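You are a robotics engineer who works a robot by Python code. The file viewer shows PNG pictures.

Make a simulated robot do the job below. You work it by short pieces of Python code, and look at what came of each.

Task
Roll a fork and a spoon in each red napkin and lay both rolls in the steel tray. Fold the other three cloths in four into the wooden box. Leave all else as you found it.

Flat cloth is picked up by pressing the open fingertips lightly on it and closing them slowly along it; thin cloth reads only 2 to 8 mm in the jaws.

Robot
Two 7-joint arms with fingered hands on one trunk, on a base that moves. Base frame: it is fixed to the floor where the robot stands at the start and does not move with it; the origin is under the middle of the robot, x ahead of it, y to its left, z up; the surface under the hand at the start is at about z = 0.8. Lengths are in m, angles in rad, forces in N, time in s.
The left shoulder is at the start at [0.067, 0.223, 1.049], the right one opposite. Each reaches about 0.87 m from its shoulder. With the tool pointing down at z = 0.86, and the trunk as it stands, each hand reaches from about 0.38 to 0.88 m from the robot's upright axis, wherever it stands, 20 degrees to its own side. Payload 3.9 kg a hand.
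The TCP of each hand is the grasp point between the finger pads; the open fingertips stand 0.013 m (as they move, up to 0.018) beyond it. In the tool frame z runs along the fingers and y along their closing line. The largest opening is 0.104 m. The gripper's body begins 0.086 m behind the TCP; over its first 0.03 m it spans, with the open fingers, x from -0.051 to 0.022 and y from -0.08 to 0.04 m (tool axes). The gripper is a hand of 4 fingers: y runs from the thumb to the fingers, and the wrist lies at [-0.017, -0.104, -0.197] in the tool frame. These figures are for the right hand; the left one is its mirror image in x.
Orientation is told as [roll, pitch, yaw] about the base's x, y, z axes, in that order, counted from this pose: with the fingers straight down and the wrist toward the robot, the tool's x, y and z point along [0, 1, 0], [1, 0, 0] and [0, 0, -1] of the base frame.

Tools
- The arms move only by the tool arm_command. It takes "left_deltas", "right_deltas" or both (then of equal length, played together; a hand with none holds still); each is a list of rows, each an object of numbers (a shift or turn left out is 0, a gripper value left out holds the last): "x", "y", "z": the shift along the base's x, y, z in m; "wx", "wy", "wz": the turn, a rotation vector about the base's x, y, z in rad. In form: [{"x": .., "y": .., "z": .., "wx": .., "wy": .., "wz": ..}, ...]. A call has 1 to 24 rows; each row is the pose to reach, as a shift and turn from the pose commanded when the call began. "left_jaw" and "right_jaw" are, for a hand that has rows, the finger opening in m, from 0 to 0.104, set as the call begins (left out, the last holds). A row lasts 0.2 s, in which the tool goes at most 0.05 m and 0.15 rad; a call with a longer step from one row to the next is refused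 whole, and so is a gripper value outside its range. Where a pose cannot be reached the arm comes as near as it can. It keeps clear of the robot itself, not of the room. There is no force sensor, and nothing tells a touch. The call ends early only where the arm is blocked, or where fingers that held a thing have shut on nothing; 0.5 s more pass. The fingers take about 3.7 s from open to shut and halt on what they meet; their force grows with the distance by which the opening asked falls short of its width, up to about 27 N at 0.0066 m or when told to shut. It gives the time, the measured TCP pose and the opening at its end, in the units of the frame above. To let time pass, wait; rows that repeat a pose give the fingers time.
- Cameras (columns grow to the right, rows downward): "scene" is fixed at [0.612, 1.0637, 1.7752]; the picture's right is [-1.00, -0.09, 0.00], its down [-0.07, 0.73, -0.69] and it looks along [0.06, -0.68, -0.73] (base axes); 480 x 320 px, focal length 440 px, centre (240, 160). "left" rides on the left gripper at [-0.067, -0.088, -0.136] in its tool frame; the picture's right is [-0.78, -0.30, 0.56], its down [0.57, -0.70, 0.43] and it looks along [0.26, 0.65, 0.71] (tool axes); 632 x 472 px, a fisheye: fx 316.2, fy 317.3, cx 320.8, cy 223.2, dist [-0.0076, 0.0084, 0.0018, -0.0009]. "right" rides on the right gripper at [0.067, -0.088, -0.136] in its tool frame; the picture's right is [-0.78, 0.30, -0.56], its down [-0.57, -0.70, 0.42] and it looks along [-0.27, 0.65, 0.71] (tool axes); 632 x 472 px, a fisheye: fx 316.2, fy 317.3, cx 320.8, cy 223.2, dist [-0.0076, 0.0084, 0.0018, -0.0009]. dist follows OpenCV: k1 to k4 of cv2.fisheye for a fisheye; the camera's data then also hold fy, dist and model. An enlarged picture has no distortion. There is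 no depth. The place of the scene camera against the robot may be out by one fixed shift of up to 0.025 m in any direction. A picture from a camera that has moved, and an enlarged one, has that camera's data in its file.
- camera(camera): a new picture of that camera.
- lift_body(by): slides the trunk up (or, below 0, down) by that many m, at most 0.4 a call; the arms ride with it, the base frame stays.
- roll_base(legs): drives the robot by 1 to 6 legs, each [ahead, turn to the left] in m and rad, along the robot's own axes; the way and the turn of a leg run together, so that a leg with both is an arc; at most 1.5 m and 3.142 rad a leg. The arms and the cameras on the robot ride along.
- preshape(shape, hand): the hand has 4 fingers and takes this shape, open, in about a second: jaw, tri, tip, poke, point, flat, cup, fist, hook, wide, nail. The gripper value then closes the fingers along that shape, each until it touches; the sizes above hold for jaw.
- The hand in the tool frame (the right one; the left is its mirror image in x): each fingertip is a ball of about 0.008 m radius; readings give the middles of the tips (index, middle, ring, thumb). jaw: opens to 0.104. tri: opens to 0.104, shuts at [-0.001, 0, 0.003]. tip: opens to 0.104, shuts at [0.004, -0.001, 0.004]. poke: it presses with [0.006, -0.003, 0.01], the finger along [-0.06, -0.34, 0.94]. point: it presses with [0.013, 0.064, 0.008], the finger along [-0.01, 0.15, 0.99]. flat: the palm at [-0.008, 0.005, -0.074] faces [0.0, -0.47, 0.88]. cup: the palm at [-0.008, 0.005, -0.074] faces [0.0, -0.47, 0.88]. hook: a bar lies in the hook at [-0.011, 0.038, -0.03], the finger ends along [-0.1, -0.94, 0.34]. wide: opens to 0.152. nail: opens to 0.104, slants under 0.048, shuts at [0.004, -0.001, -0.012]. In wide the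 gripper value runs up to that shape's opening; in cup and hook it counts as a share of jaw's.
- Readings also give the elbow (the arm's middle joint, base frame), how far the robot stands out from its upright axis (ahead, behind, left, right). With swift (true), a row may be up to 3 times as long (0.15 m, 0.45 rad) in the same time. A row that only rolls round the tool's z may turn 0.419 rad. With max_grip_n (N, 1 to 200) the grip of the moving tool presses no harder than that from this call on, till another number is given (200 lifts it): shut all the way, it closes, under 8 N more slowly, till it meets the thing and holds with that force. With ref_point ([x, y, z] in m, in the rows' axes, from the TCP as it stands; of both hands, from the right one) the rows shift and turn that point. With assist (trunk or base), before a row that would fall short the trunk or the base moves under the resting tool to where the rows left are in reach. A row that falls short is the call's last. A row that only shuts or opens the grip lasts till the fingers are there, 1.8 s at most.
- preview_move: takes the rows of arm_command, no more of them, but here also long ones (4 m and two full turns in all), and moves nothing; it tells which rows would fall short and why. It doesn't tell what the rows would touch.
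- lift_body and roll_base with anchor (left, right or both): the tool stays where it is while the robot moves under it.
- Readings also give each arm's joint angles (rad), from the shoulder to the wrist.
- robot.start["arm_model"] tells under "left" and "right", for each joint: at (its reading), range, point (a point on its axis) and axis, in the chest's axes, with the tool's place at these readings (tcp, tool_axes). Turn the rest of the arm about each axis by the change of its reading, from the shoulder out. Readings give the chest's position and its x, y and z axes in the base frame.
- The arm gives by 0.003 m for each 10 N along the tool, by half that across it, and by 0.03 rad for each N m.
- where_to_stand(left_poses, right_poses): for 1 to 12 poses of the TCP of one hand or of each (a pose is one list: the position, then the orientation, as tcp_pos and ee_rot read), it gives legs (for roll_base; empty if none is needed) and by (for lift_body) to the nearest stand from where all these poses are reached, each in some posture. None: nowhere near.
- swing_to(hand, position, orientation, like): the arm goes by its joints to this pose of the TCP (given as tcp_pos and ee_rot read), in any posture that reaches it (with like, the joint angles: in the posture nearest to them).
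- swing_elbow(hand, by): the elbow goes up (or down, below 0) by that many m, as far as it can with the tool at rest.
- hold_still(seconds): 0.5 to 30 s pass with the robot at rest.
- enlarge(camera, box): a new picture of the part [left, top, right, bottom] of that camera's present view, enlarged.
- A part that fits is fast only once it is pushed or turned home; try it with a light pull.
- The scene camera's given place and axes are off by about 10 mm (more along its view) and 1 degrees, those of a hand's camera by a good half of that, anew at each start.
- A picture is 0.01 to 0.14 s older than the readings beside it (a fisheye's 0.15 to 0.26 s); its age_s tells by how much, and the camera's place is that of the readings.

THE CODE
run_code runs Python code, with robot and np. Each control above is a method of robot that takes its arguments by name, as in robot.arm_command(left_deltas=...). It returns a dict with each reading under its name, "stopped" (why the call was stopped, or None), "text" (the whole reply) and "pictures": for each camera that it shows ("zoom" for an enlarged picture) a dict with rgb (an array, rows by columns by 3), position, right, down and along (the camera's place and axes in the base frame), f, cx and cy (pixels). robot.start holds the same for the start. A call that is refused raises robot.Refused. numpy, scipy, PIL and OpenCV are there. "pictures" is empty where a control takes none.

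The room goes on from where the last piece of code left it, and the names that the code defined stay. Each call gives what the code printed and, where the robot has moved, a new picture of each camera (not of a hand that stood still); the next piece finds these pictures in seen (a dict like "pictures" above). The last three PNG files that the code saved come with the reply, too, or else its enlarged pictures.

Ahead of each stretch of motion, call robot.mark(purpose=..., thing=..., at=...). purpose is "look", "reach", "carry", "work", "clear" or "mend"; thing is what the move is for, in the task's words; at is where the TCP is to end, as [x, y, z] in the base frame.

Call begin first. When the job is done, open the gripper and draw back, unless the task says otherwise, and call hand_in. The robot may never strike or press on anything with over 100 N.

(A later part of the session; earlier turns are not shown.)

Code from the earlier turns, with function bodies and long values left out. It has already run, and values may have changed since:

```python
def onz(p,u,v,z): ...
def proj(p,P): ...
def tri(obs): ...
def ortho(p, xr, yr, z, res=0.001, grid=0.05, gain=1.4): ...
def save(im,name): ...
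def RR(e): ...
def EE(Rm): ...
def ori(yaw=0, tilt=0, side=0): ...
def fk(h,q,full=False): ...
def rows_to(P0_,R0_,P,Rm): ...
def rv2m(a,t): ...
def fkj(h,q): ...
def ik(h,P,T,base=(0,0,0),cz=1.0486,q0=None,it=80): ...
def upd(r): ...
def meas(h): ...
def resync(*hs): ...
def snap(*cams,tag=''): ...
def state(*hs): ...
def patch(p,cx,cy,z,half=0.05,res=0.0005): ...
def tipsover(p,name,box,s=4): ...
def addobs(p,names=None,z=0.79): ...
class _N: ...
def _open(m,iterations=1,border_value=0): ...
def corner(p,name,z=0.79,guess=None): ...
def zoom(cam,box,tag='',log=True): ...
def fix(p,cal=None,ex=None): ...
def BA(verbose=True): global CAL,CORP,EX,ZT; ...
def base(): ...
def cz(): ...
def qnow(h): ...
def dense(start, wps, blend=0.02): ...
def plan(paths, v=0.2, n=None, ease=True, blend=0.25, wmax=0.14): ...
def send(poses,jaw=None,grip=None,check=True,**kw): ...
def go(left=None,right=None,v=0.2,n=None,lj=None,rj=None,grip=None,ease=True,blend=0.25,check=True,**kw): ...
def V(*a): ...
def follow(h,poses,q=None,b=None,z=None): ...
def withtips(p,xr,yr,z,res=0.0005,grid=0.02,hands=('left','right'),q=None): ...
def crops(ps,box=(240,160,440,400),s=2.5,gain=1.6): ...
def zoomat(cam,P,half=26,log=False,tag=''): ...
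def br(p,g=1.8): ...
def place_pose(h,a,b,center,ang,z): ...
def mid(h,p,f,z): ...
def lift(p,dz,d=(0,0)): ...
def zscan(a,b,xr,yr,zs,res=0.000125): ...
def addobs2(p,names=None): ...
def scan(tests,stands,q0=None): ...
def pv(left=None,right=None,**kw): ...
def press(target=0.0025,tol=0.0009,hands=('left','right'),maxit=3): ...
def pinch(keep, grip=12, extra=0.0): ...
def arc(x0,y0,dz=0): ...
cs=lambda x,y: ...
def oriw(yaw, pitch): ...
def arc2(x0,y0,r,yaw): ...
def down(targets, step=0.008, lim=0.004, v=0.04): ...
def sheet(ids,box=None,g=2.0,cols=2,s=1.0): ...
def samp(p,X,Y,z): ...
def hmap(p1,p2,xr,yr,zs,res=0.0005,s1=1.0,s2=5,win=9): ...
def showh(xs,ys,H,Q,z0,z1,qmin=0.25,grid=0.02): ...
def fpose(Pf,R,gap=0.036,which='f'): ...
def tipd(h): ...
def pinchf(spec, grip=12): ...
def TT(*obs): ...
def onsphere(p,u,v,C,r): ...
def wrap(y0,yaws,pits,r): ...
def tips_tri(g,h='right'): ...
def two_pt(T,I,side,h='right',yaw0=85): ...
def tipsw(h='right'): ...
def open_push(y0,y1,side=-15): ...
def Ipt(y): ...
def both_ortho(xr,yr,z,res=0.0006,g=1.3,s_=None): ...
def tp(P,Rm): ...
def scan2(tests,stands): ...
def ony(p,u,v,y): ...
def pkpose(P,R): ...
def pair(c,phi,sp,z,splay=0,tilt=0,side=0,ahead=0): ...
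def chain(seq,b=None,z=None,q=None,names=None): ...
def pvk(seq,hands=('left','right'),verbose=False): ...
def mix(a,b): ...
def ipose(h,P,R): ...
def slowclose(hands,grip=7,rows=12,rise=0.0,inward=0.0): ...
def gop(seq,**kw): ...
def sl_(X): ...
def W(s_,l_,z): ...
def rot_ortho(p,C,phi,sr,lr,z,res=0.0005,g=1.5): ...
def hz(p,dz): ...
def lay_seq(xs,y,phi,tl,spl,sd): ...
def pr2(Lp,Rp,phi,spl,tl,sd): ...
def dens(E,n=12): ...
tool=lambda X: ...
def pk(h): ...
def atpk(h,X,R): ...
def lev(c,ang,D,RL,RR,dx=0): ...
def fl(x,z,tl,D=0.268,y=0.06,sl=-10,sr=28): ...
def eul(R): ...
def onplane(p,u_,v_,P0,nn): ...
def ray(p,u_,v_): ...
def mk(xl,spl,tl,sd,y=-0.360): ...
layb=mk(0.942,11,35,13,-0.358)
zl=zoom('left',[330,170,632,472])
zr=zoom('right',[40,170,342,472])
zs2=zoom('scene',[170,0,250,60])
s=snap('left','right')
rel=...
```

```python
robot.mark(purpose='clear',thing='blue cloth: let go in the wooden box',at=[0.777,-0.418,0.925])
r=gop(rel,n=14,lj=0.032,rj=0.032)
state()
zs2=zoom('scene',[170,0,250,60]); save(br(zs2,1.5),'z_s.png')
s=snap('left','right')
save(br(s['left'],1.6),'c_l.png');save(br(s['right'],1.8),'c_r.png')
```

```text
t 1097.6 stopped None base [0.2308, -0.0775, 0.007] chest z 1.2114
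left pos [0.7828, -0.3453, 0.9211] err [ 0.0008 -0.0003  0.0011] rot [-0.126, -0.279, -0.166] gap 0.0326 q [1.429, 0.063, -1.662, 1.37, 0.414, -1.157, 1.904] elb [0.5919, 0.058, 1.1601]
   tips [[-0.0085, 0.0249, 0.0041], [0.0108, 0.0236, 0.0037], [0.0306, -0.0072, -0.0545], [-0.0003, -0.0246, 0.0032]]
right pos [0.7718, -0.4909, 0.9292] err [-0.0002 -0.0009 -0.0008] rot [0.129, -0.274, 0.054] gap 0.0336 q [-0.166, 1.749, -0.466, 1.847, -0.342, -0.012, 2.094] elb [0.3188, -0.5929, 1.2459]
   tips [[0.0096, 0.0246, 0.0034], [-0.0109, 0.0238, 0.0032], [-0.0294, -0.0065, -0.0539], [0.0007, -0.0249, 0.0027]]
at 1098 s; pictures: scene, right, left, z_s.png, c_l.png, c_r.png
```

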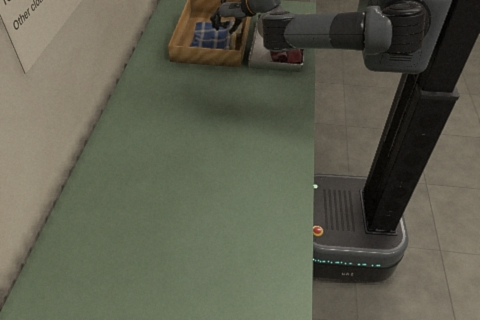

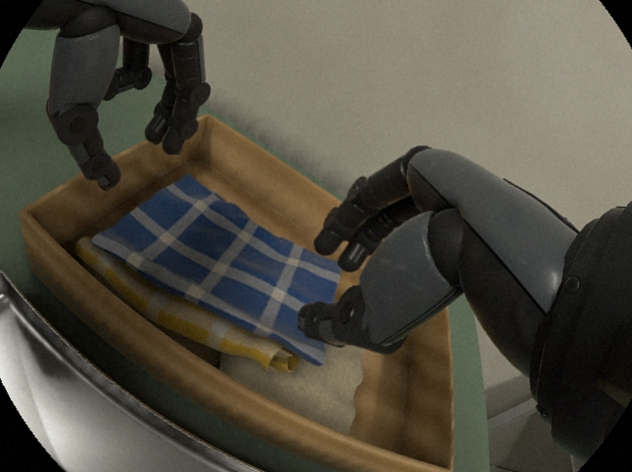

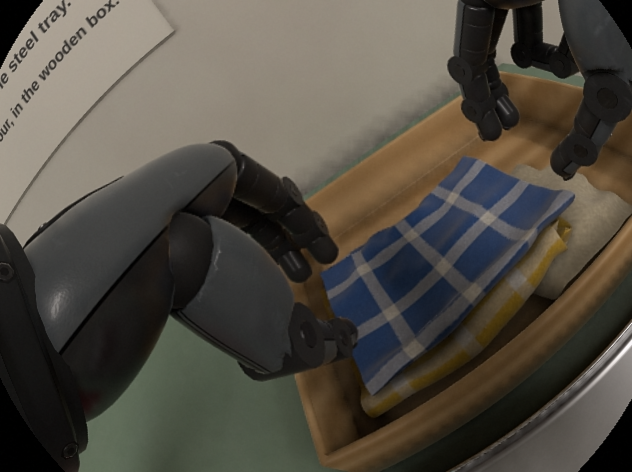

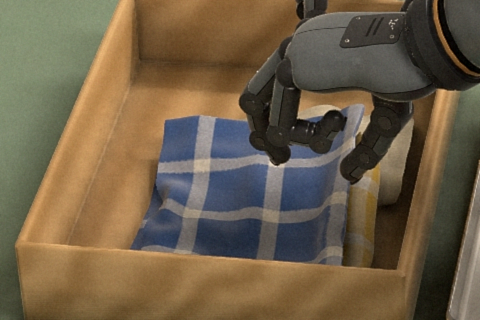

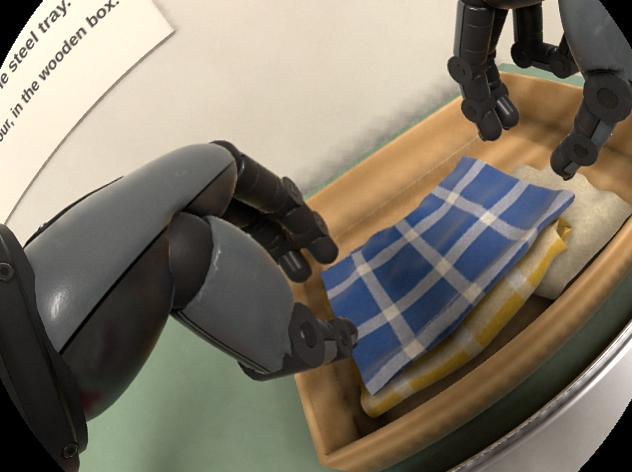

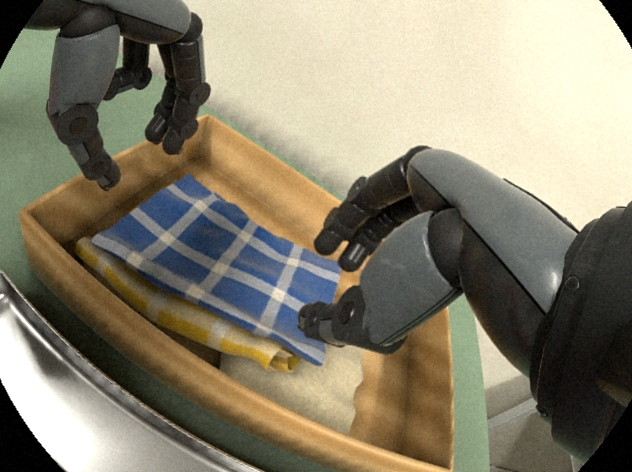

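```python
Lc=[(V(0.775,-0.31,0.99),ori(-10,14,-8)),(V(0.735,-0.15,1.04),ori(-12,10,-8)),(V(0.70,0.03,1.04),ori(-15,6,-10))]
Rc=[(V(0.76,-0.485,0.99),ori(3,12,7)),(V(0.70,-0.45,1.05),ori(3,4,4)),(V(0.655,-0.41,1.07),ori(3,-4,0))]
pv(left=Lc,right=Rc,v=0.16)
```

```text
15 every row is in reach
at 1098 s; pictures: scene
```

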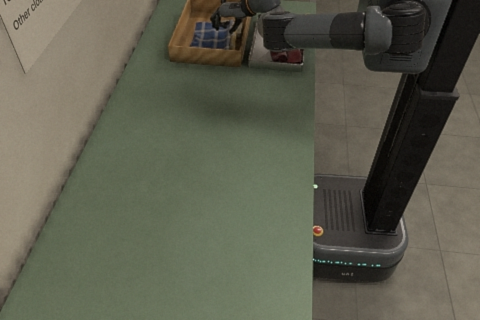

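```python
robot.mark(purpose='clear',thing='hands clear of the wooden box and the steel tray',at=[0.655,-0.41,1.07])
r=go(left=Lc,right=Rc,v=0.16,lj=0.07,rj=0.07)
state()
robot.hold_still(seconds=1.0)
s=snap('scene','left','right')
zs=zoom('scene',[160,0,310,75]); save(br(zs,1.5),'z_s.png')
save(br(s['right'],1.8),'c_r.png')
save(ortho(fix(s['right']),(0.46,1.02),(-0.7,-0.24),0.82,res=0.0007,gain=2),'o_r.png')
```

```text
t 1103.6 stopped None base [0.2308, -0.0775, 0.007] chest z 1.2102
left pos [0.7, 0.029, 1.0413] err [ 0.     -0.001   0.0013] rot [-0.174, -0.108, -0.26] gap 0.069 q [0.272, 0.586, -0.344, 2.512, 0.538, -1.642, 0.693] elb [0.4068, 0.288, 0.982]
   tips [[-0.0113, 0.0427, 0.0044], [0.0109, 0.0428, 0.0041], [0.0306, -0.0072, -0.0545], [0.0001, -0.0438, 0.003]]
right pos [0.6547, -0.411, 1.0694] err [-0.0003 -0.001  -0.0006] rot [0.0, 0.07, 0.052] gap 0.0668 q [-0.759, 1.531, 0.848, 2.512, 1.328, -1.164, 0.74] elb [0.2519, -0.5911, 1.2331]
   tips [[0.0109, 0.0421, 0.0037], [-0.0106, 0.0427, 0.0033], [-0.0294, -0.0065, -0.0539], [-0.0004, -0.0444, 0.0029]]
at 1105 s; pictures: scene, right, left, z_s.png, c_r.png, o_r.png
```

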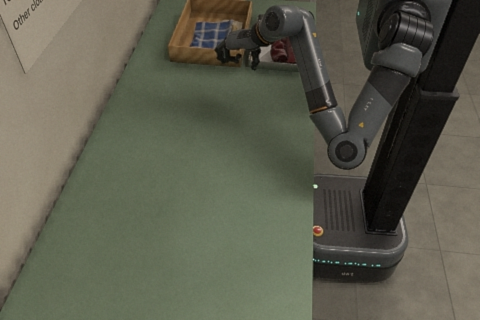

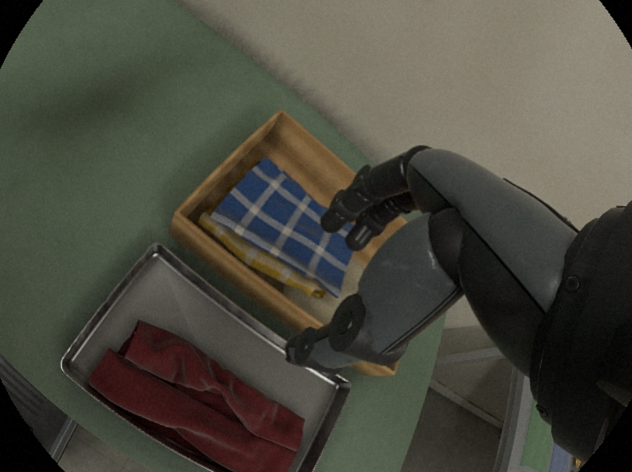

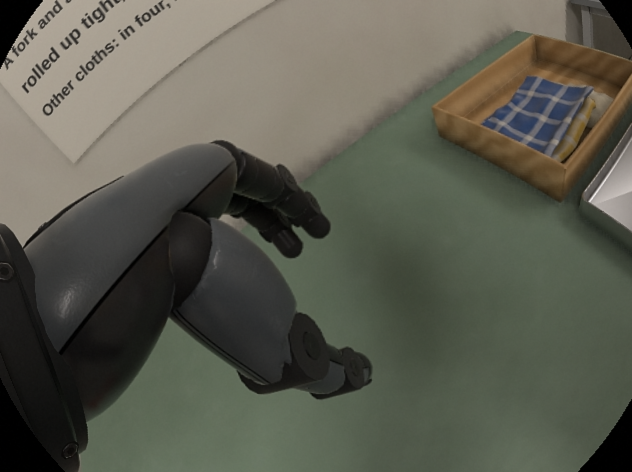

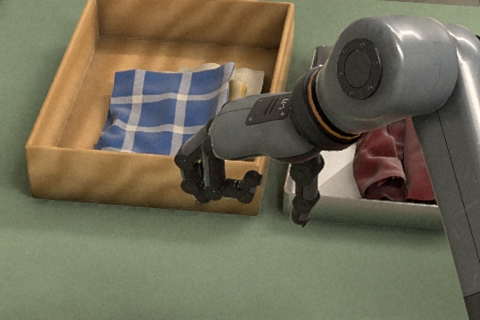

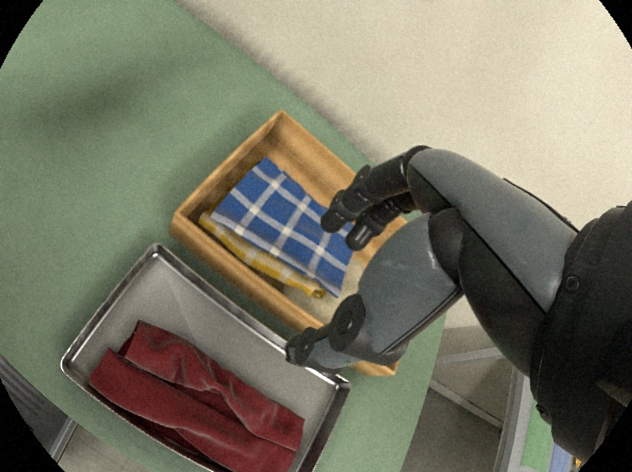

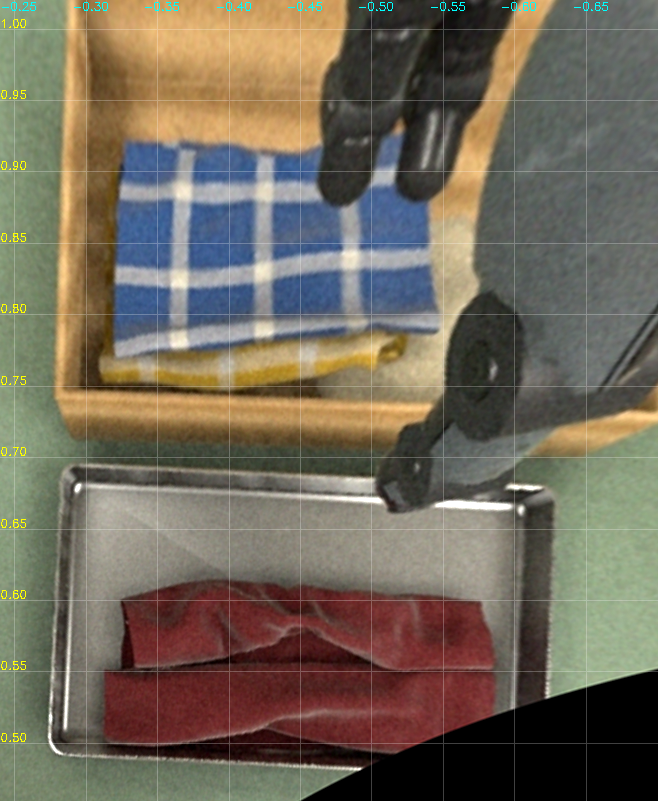

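```python
z1=zoom('right',[70,290,320,472]); save(br(z1,2.4),'z_1.png')
z2=zoom('right',[180,140,370,330]); save(br(z2,2.0),'z_2.png')
z3=zoom('left',[470,60,632,180]); save(br(z3,1.7),'z_3.png')
```

```text
at 1105 s; pictures: z_1.png, z_2.png, z_3.png
```

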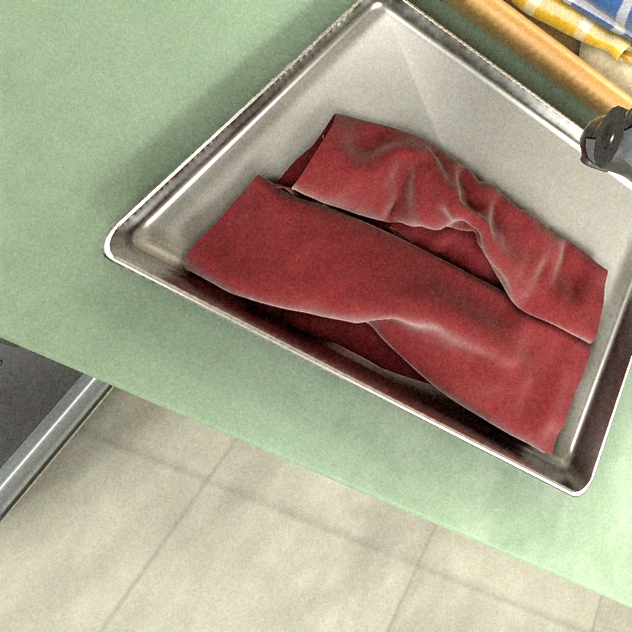

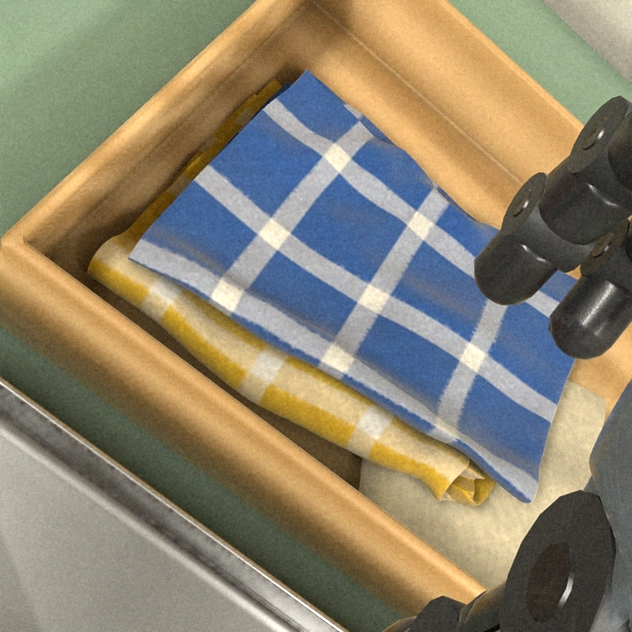

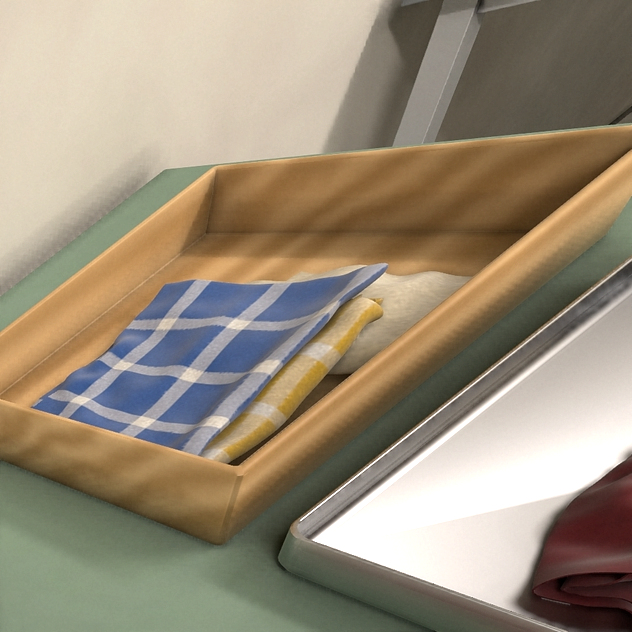

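Request:
hand_in()

```text
Handed in.
```

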